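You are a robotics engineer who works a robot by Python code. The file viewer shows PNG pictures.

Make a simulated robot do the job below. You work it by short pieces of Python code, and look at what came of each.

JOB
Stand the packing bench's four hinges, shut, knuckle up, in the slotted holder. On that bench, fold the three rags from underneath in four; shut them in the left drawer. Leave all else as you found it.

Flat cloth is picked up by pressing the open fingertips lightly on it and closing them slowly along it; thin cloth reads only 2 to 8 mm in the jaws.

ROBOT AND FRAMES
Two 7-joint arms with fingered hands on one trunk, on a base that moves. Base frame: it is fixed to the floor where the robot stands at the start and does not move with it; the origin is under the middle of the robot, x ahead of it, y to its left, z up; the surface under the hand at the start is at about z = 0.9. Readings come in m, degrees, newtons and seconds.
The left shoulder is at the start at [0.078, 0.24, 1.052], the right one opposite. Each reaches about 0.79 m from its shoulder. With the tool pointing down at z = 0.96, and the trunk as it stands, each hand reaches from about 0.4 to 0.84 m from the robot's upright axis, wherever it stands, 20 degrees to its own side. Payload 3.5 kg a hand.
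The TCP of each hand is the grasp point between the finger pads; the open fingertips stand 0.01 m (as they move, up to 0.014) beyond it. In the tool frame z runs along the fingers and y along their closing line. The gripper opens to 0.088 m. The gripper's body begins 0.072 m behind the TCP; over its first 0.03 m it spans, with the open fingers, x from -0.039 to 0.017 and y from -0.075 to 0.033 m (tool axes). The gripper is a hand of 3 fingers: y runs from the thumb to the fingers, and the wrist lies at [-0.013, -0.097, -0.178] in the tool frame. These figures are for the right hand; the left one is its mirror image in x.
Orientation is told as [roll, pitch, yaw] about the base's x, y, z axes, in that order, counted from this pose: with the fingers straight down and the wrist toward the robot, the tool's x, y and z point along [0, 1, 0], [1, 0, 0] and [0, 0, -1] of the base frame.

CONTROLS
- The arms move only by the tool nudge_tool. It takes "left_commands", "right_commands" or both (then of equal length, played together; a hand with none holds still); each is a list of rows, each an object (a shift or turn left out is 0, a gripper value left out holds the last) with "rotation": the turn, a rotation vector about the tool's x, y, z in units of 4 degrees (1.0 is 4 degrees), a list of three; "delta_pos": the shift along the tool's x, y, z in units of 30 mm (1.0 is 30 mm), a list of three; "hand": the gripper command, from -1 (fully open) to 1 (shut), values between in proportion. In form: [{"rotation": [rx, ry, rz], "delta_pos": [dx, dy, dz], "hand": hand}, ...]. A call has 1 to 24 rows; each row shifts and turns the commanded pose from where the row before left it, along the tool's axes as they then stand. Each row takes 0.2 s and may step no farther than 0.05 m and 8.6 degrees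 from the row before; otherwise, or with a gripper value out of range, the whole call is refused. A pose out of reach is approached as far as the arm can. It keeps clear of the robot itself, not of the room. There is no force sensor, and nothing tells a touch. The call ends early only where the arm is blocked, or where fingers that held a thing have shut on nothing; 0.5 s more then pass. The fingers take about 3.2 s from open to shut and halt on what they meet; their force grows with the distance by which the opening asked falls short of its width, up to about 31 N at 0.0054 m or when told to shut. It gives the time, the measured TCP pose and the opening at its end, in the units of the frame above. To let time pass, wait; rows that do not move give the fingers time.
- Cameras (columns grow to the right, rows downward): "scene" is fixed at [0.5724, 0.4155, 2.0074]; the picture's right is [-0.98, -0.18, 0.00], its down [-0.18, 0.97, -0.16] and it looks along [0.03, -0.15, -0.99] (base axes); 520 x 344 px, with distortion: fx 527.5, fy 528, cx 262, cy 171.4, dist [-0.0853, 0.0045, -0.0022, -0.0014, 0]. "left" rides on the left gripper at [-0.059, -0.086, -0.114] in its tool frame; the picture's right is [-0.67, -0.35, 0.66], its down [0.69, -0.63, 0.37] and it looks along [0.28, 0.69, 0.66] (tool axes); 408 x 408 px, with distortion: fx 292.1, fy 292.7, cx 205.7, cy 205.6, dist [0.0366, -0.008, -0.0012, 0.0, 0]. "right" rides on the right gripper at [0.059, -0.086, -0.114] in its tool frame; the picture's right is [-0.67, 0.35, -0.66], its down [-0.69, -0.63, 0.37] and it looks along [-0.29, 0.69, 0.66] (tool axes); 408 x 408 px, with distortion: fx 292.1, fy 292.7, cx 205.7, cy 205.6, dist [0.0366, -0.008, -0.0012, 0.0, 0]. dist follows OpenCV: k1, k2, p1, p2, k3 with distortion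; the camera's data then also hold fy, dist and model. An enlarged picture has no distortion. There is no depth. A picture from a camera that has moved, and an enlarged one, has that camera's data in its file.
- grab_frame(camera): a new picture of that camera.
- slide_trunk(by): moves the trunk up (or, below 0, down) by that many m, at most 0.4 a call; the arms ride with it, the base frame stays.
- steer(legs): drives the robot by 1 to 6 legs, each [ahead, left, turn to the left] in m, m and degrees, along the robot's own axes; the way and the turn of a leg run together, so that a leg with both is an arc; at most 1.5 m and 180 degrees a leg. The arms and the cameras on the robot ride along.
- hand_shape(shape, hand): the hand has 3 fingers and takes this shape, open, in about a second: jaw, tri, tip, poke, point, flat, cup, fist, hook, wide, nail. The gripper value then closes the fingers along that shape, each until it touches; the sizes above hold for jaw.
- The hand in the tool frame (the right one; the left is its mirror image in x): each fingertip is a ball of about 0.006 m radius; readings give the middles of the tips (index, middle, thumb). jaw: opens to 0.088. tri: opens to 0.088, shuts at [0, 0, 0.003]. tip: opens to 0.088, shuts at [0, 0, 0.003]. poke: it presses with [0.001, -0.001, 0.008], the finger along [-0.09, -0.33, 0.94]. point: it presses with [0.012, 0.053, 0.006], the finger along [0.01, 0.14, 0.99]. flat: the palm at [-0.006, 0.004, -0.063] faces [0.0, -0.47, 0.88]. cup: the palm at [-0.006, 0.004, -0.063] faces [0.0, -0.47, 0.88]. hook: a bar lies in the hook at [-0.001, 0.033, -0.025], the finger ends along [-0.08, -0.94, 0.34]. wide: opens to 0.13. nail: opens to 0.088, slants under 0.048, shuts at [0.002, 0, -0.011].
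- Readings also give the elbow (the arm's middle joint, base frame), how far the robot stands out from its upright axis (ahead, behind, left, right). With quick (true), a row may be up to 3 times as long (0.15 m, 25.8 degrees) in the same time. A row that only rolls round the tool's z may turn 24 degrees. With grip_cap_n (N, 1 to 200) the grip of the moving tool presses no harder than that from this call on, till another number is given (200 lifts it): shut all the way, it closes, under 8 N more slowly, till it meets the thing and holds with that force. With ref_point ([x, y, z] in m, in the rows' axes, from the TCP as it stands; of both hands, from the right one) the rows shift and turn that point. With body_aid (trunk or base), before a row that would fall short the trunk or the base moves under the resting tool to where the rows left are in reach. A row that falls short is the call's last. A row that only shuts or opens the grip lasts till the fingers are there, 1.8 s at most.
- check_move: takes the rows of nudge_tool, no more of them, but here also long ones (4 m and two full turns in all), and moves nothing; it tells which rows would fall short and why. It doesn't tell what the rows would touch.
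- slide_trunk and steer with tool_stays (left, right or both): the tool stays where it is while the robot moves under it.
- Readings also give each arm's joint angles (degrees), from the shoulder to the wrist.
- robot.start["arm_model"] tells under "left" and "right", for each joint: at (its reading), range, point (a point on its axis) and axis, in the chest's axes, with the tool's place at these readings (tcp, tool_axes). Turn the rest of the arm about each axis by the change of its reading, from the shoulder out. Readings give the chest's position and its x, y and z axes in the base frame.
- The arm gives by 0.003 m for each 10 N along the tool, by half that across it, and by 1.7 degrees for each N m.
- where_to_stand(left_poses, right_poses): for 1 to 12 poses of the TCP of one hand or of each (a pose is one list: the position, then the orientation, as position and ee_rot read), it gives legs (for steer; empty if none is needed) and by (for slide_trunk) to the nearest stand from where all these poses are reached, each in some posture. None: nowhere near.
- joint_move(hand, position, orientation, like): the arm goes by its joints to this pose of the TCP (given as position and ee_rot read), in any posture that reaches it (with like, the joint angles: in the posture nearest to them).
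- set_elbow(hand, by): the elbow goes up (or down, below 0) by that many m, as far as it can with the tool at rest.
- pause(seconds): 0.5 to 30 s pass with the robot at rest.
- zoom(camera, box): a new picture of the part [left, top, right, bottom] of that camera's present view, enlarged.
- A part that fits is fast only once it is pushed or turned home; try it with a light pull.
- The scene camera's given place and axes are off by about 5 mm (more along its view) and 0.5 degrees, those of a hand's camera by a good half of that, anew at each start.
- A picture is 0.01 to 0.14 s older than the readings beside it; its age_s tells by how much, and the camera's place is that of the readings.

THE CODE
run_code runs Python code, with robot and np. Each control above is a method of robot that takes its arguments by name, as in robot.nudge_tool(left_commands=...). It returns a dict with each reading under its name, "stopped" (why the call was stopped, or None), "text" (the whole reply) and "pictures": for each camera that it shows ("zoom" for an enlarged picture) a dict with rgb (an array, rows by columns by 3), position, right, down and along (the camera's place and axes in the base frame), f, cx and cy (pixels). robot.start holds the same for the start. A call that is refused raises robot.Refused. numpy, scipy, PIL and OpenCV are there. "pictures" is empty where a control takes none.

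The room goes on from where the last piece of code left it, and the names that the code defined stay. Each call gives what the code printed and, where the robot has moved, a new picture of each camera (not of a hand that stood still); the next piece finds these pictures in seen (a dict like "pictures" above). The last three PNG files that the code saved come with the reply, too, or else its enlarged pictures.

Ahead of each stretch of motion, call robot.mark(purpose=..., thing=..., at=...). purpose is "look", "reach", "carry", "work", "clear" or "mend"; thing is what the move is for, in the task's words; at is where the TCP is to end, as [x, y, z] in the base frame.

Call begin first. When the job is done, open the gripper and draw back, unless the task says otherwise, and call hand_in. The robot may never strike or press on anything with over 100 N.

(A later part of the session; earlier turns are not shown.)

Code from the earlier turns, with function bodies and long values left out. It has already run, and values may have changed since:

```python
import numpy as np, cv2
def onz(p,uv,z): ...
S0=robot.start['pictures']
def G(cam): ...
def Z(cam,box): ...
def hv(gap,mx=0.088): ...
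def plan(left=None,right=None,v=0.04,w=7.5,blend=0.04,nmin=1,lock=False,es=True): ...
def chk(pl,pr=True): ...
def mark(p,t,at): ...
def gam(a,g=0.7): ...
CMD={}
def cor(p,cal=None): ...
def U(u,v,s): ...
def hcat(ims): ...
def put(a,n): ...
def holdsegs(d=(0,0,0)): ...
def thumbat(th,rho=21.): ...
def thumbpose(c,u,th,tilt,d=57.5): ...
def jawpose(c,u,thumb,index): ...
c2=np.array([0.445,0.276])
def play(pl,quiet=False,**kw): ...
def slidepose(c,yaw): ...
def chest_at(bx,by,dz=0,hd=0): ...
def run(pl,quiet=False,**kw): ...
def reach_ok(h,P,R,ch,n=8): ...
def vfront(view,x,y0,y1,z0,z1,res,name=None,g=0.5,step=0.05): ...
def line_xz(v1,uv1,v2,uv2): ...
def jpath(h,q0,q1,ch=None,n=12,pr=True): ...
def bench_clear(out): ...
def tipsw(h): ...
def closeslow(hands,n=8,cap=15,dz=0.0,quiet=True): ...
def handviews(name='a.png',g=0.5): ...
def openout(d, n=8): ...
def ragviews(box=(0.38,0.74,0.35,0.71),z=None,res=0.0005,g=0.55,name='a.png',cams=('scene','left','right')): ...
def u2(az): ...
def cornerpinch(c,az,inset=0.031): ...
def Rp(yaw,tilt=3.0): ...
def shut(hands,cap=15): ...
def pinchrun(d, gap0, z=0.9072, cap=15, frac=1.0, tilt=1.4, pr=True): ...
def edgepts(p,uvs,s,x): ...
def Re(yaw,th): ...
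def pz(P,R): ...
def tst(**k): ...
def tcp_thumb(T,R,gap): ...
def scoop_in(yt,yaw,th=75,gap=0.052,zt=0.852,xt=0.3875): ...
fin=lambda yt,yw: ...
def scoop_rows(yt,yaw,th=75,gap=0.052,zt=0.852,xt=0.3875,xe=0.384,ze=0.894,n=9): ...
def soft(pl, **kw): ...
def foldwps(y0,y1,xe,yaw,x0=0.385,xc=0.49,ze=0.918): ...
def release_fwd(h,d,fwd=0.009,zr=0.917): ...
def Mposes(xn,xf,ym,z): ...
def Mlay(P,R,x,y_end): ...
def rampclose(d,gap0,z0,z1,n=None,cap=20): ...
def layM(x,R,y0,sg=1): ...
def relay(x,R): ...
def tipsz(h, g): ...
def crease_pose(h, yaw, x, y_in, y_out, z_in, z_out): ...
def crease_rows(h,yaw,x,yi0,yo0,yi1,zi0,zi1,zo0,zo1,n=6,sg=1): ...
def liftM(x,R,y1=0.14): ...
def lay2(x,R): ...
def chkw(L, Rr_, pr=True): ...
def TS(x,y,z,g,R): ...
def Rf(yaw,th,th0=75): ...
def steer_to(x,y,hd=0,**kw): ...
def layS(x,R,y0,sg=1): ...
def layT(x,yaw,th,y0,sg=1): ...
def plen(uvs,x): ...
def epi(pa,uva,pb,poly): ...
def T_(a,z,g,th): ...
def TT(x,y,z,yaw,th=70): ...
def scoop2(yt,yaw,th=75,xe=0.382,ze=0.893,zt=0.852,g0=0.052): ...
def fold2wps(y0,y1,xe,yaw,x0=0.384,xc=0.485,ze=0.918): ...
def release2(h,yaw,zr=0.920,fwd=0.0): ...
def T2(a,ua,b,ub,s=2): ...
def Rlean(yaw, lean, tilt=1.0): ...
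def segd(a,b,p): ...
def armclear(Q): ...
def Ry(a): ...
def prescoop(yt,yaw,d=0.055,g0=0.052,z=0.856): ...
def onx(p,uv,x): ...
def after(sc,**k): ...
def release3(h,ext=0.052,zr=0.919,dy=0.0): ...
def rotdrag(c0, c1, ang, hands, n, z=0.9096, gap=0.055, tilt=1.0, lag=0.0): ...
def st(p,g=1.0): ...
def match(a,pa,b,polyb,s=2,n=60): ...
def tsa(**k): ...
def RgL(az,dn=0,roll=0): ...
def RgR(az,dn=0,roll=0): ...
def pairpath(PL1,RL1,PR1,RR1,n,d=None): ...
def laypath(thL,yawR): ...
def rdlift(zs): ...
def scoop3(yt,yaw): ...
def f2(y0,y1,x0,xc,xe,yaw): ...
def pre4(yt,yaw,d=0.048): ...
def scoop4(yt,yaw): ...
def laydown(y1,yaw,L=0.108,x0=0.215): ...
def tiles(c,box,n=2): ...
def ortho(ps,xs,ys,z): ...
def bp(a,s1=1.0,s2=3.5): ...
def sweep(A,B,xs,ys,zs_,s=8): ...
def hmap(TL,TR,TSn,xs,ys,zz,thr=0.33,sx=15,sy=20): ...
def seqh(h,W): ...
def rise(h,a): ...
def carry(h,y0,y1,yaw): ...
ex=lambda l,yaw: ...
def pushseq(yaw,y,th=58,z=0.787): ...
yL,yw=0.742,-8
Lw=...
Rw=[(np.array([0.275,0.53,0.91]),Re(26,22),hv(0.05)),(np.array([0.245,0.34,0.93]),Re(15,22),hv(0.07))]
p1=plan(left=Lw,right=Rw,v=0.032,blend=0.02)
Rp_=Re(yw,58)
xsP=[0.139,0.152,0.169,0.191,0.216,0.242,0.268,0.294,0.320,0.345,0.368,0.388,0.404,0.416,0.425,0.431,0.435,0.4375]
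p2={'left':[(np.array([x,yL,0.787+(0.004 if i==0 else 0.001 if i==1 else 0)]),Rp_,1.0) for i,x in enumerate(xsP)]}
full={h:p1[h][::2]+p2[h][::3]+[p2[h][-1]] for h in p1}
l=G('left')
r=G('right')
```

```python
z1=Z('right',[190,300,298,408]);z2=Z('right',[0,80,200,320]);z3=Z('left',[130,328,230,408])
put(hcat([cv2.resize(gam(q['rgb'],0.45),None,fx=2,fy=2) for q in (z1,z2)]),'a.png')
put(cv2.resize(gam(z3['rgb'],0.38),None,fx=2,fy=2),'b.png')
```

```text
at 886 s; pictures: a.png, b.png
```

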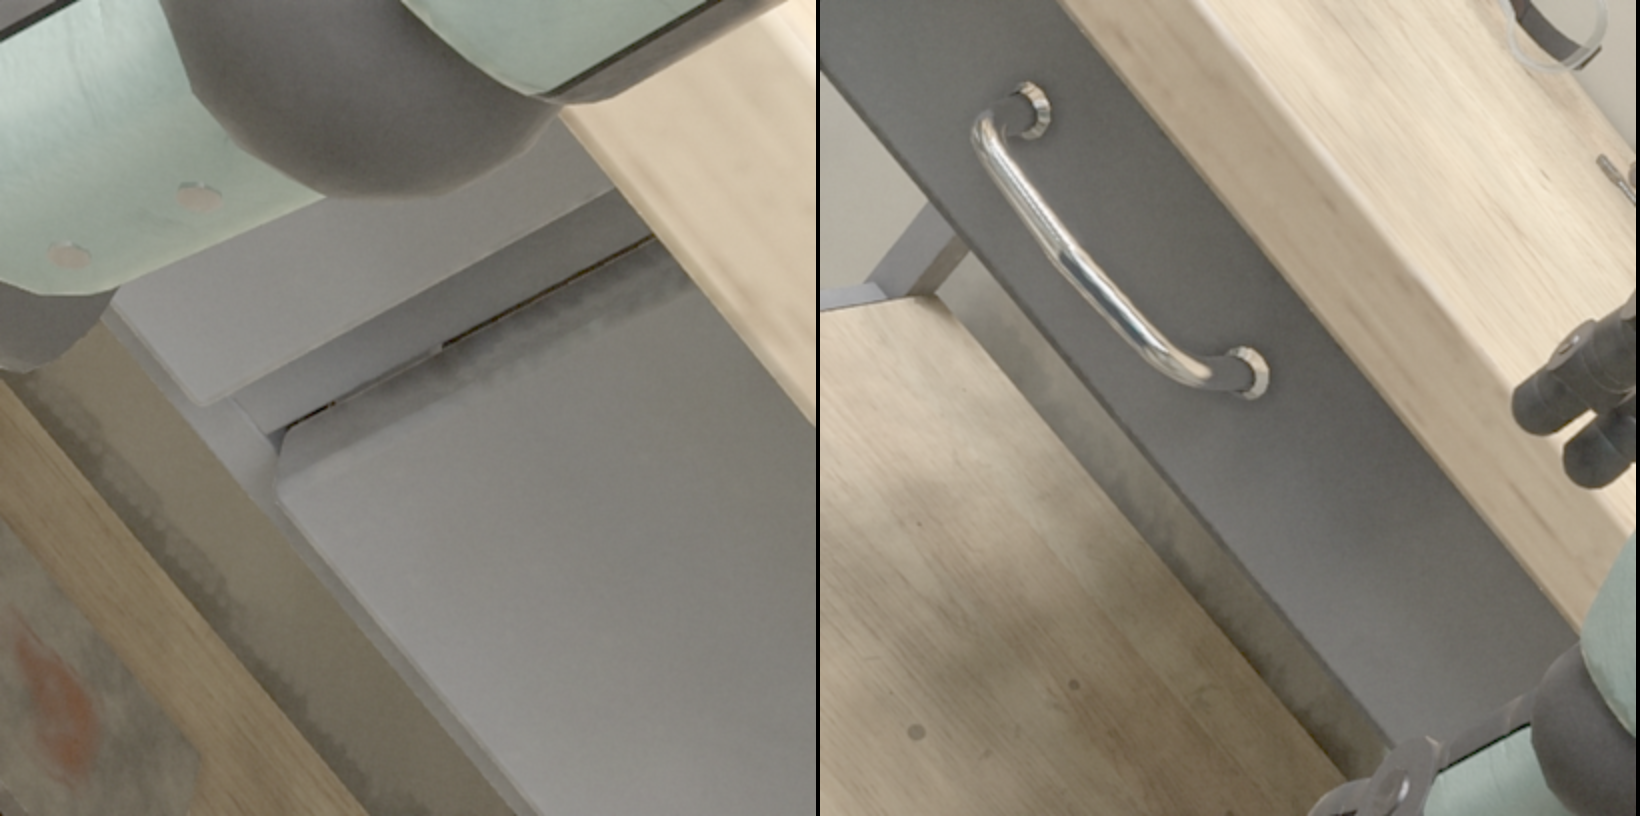

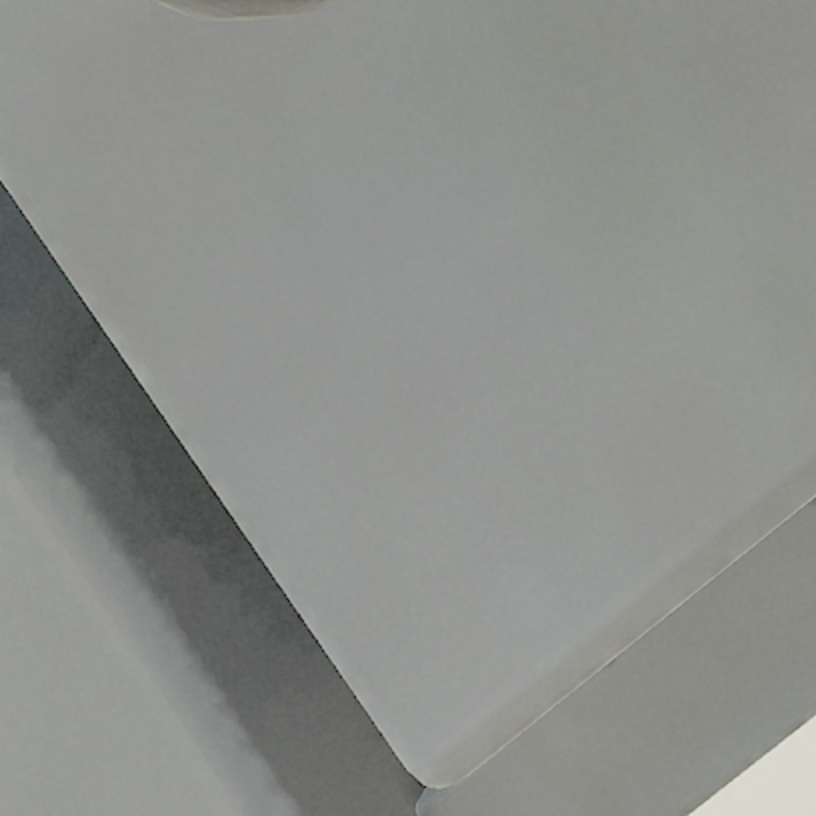

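```python
c=cor(z1)
print([onz(c,U(*u,2),0.737).round(4) for u in [(113,297),(197,400)]],[onz(c,U(*u,2),0.737).round(4) for u in [(284,497),(400,640),(545,815)]])
g_=cv2.cvtColor(z1['rgb'],cv2.COLOR_RGB2GRAY).astype(float)
put(cv2.resize(st(z1['rgb'][130:320,40:230]) if 'st' in globals() else z1['rgb'][130:320,40:230],None,fx=5,fy=5,interpolation=cv2.INTER_CUBIC),'a.png')
c2=cor(z2)
print([onx(c2,U(u[0]-820,u[1],2),0.450).round(4) for u in [(1031,110),(1248,372)]])
```

```text
[array([0.4566, 0.196 , 0.737 ]), array([0.4561, 0.1704, 0.737 ])] [array([0.4575, 0.1443, 0.737 ]), array([0.4566, 0.1084, 0.737 ]), array([0.4562, 0.0636, 0.737 ])]
Traceback (most recent call last):
  File "code427", line 5, in <module>
    put(cv2.resize(st(z1['rgb'][130:320,40:230]) if 'st' in globals() else z1['rgb'][130:320,40:230],None,fx=5,fy=5,interpolation=cv2.INTER_CUBIC),'a.png')
                   ~~^^^^^^^^^^^^^^^^^^^^^^^^^^^
  File "code315", line 3, in st
    a=p['rgb'].astype(np.float32);lo,hi=np.percentile(a,1),np.percentile(a,99.7);return (np.clip((a-lo)/(hi-lo),0,1)**g*255).astype(np.uint8)
      ~^^^^^^^
IndexError: only integers, slices (`:`), ellipsis (`...`), numpy.newaxis (`None`) and integer or boolean arrays are valid indices
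at 886 s; pictures: none, as the robot has not moved
```

```python
Lw=[(np.array([0.385,yL,0.788]),Re(yw,57),hv(0.012)),(np.array([0.32,yL-0.003,0.805]),Re(yw,50),hv(0.04)),(np.array([0.255,0.73,0.90]),Re(-10,30),-1.0)]
pl=plan(left=Lw,v=0.03,blend=0.03)
n=len(pl['left']);pl['left']+=[pl['left'][-1]]*2
pl['right']=[(CMD['right'][0].copy(),CMD['right'][1].copy(),-1.0)]*(n+2)
print([np.round(s[0],3).tolist() for s in pl['left']])
mark('clear','left drawer',Lw[-1][0])
run(pl,grip_cap_n=200)
l=G('left');r=G('right')
put(hcat([cv2.resize(gam(q['rgb'],0.55),None,fx=2,fy=2) for q in (l,r)]),'b.png')
p=G('scene')
s0=S0['rgb'] if isinstance(S0,dict) else S0
print(type(S0),getattr(s0,'shape',None))
put(hcat([cv2.resize(s0,None,fx=1.5,fy=1.5),cv2.resize(p['rgb'],None,fx=1.5,fy=1.5)]),'a.png')
```

```text
[[0.422, 0.742, 0.787], [0.394, 0.742, 0.788], [0.375, 0.741, 0.791], [0.36, 0.741, 0.795], [0.345, 0.74, 0.798], [0.332, 0.739, 0.804], [0.32, 0.738, 0.812], [0.309, 0.737, 0.822], [0.3, 0.736, 0.834], [0.291, 0.735, 0.847], [0.283, 0.734, 0.859], [0.274, 0.733, 0.872], [0.265, 0.731, 0.885], [0.258, 0.73, 0.895], [0.255, 0.73, 0.9], [0.255, 0.73, 0.9], [0.255, 0.73, 0.9]]
t 889.9 stopped: None base [-0.1864, 0.524, 0.5] trunk [-0.29, 0.164]
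  left [0.2556, 0.7298, 0.8999] [0.1, -30.0, -10.3] gap 0.0805 jaw q [-5.5, 12.6, -7.4, 125.4, 23.5, -54.5, 17.5] elb [-0.181, 0.827, 0.918] | off mm [ 0.6 -0.2 -0.1] deg 0.3
  right [0.2464, 0.339, 0.9289] [0.1, -21.9, 15.1] gap 0.0812 jaw q [18.3, 57.1, -38.6, 132.4, 23.8, -67.2, 76.3] elb [-0.062, 0.047, 1.047] | off mm [ 1.4 -1.  -1.1] deg 0.2
Traceback (most recent call last):
  File "code428", line 12, in <module>
    s0=S0['rgb'] if isinstance(S0,dict) else S0
       ~~^^^^^^^
KeyError: 'rgb'
at 891 s; pictures: scene, right, left, b.png
```

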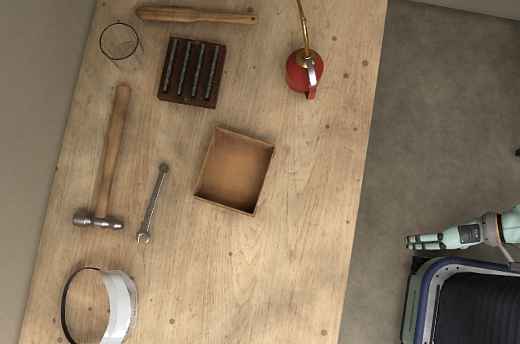

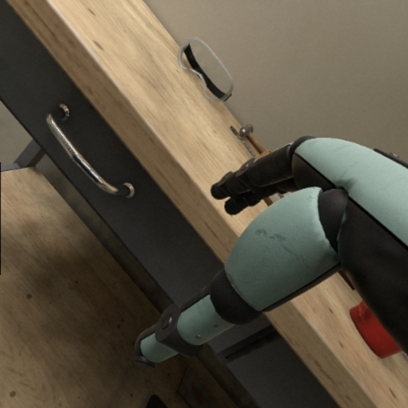

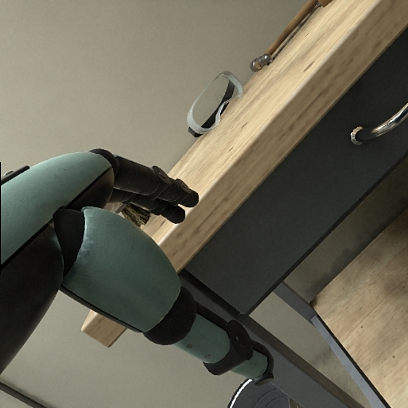

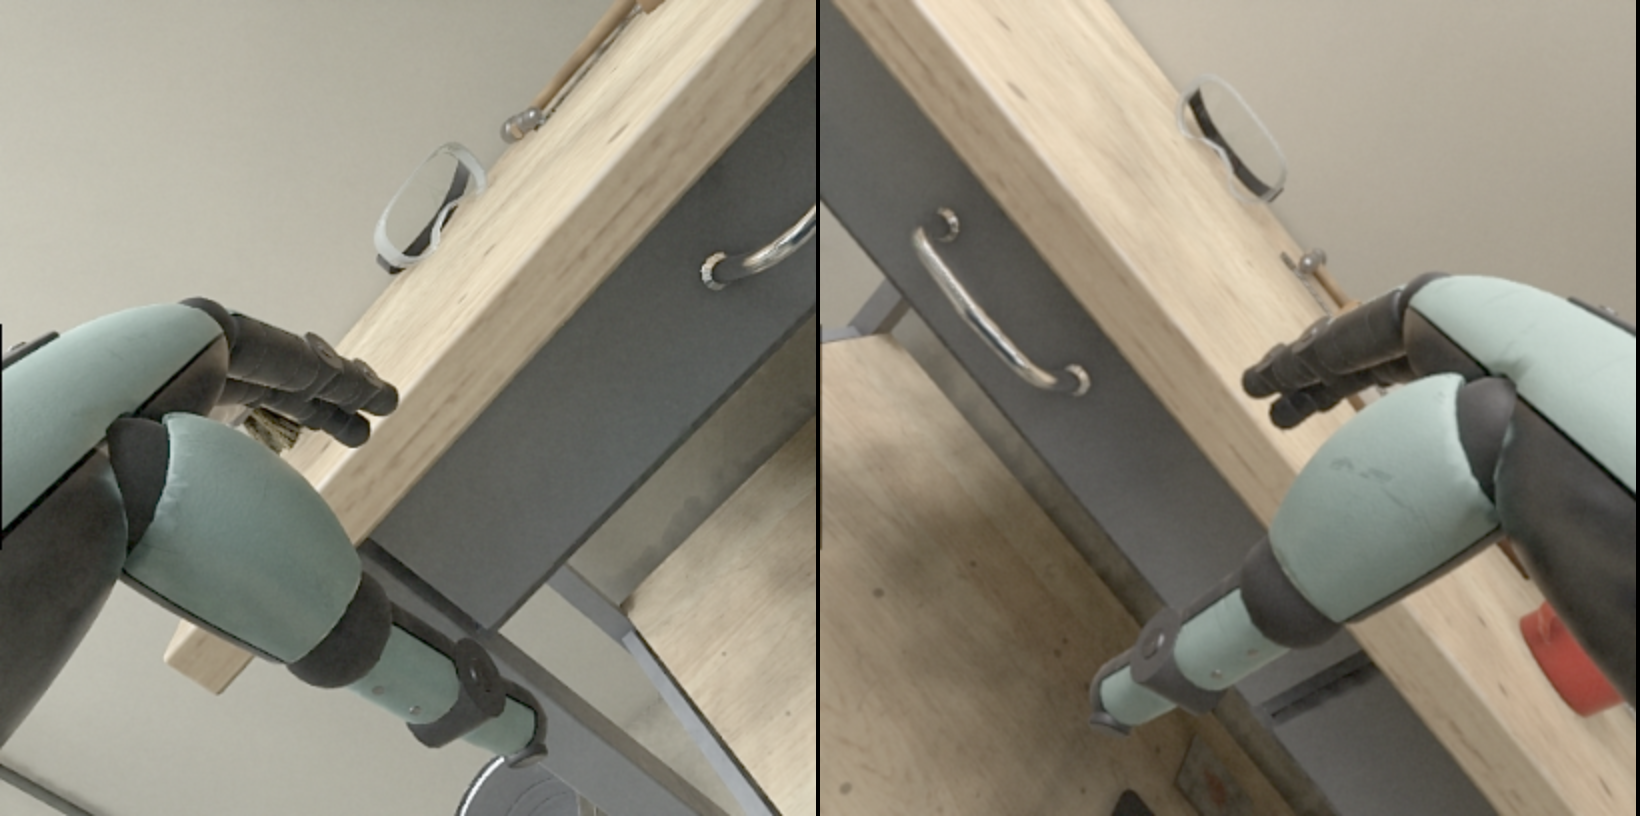

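```python
s0=robot.start['pictures']['scene']['rgb'];p=G('scene')
put(hcat([cv2.resize(s0,None,fx=1.55,fy=1.55),cv2.resize(p['rgb'],None,fx=1.55,fy=1.55)]),'a.png')
zh=Z('scene',[145,28,240,118]);put(cv2.resize(gam(zh['rgb'],0.55),None,fx=2,fy=2),'b.png')
z1=Z('right',[190,300,298,408]);put(cv2.resize(gam(z1['rgb'],0.45),None,fx=2,fy=2),'c.png')
```

```text
at 894 s; pictures: a.png, b.png, c.png
```

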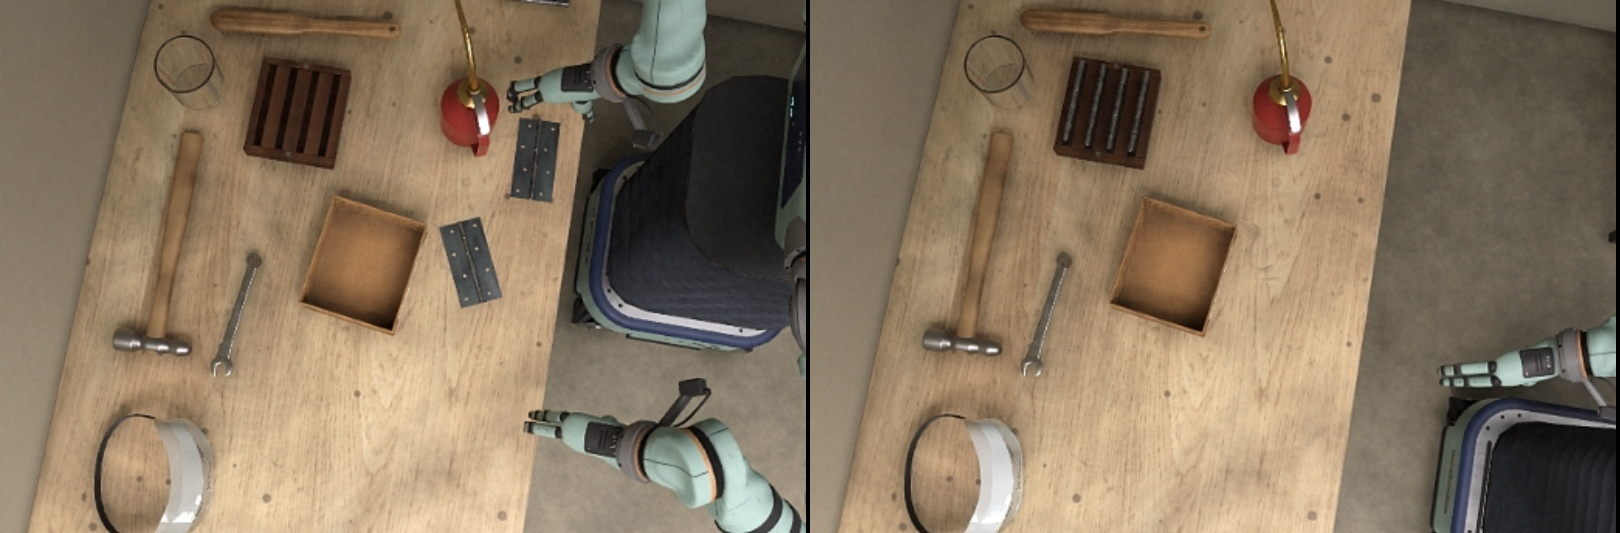

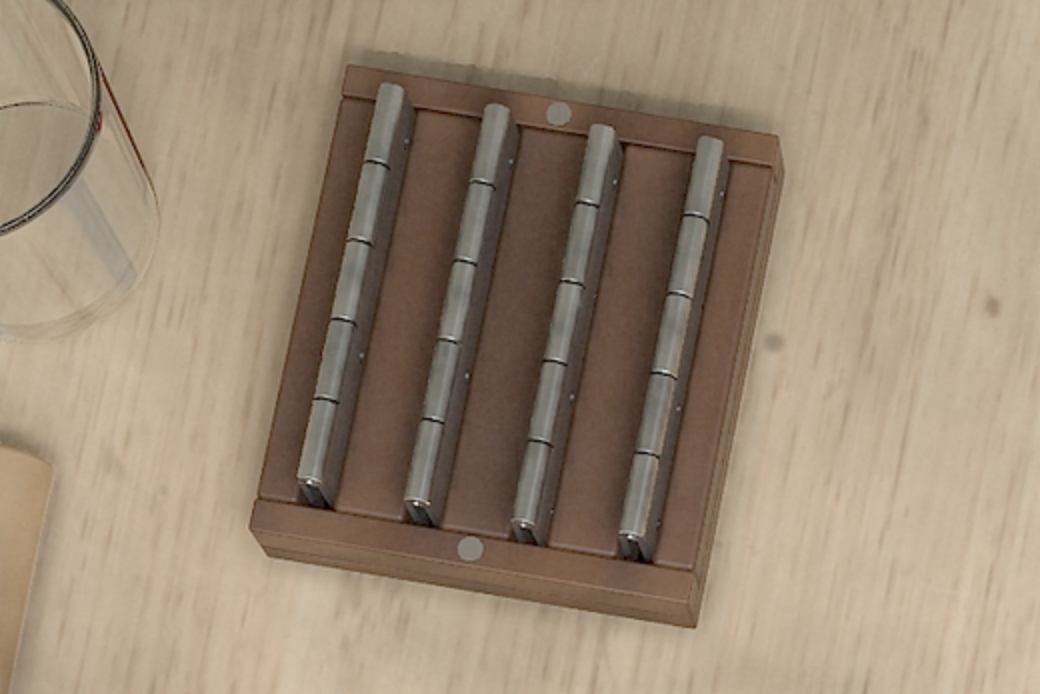

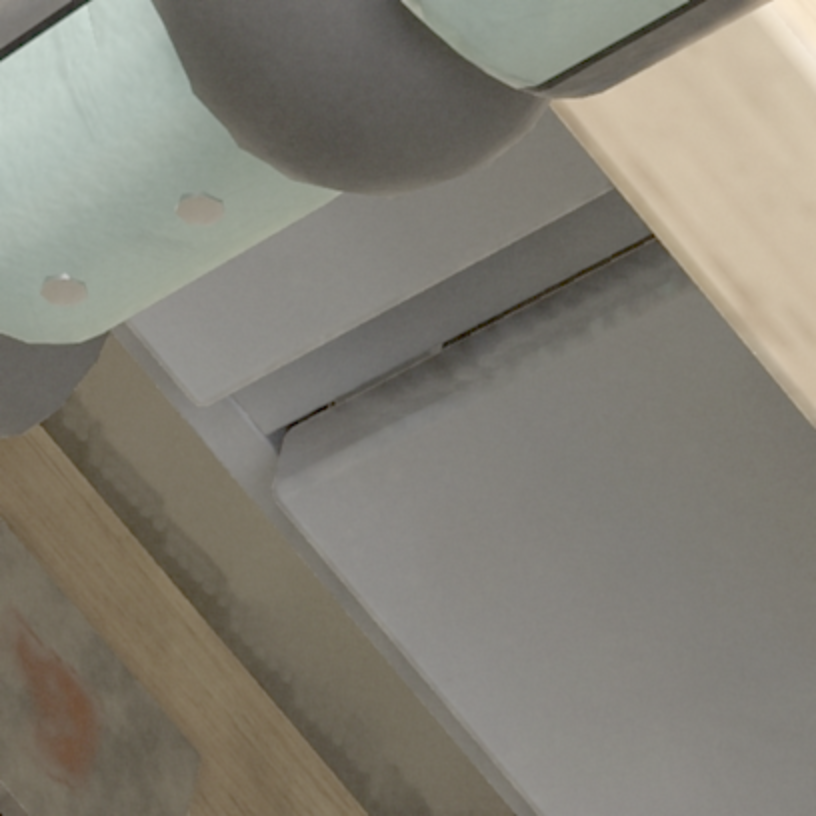

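Request:
hand_in()

```text
Handed in.
```

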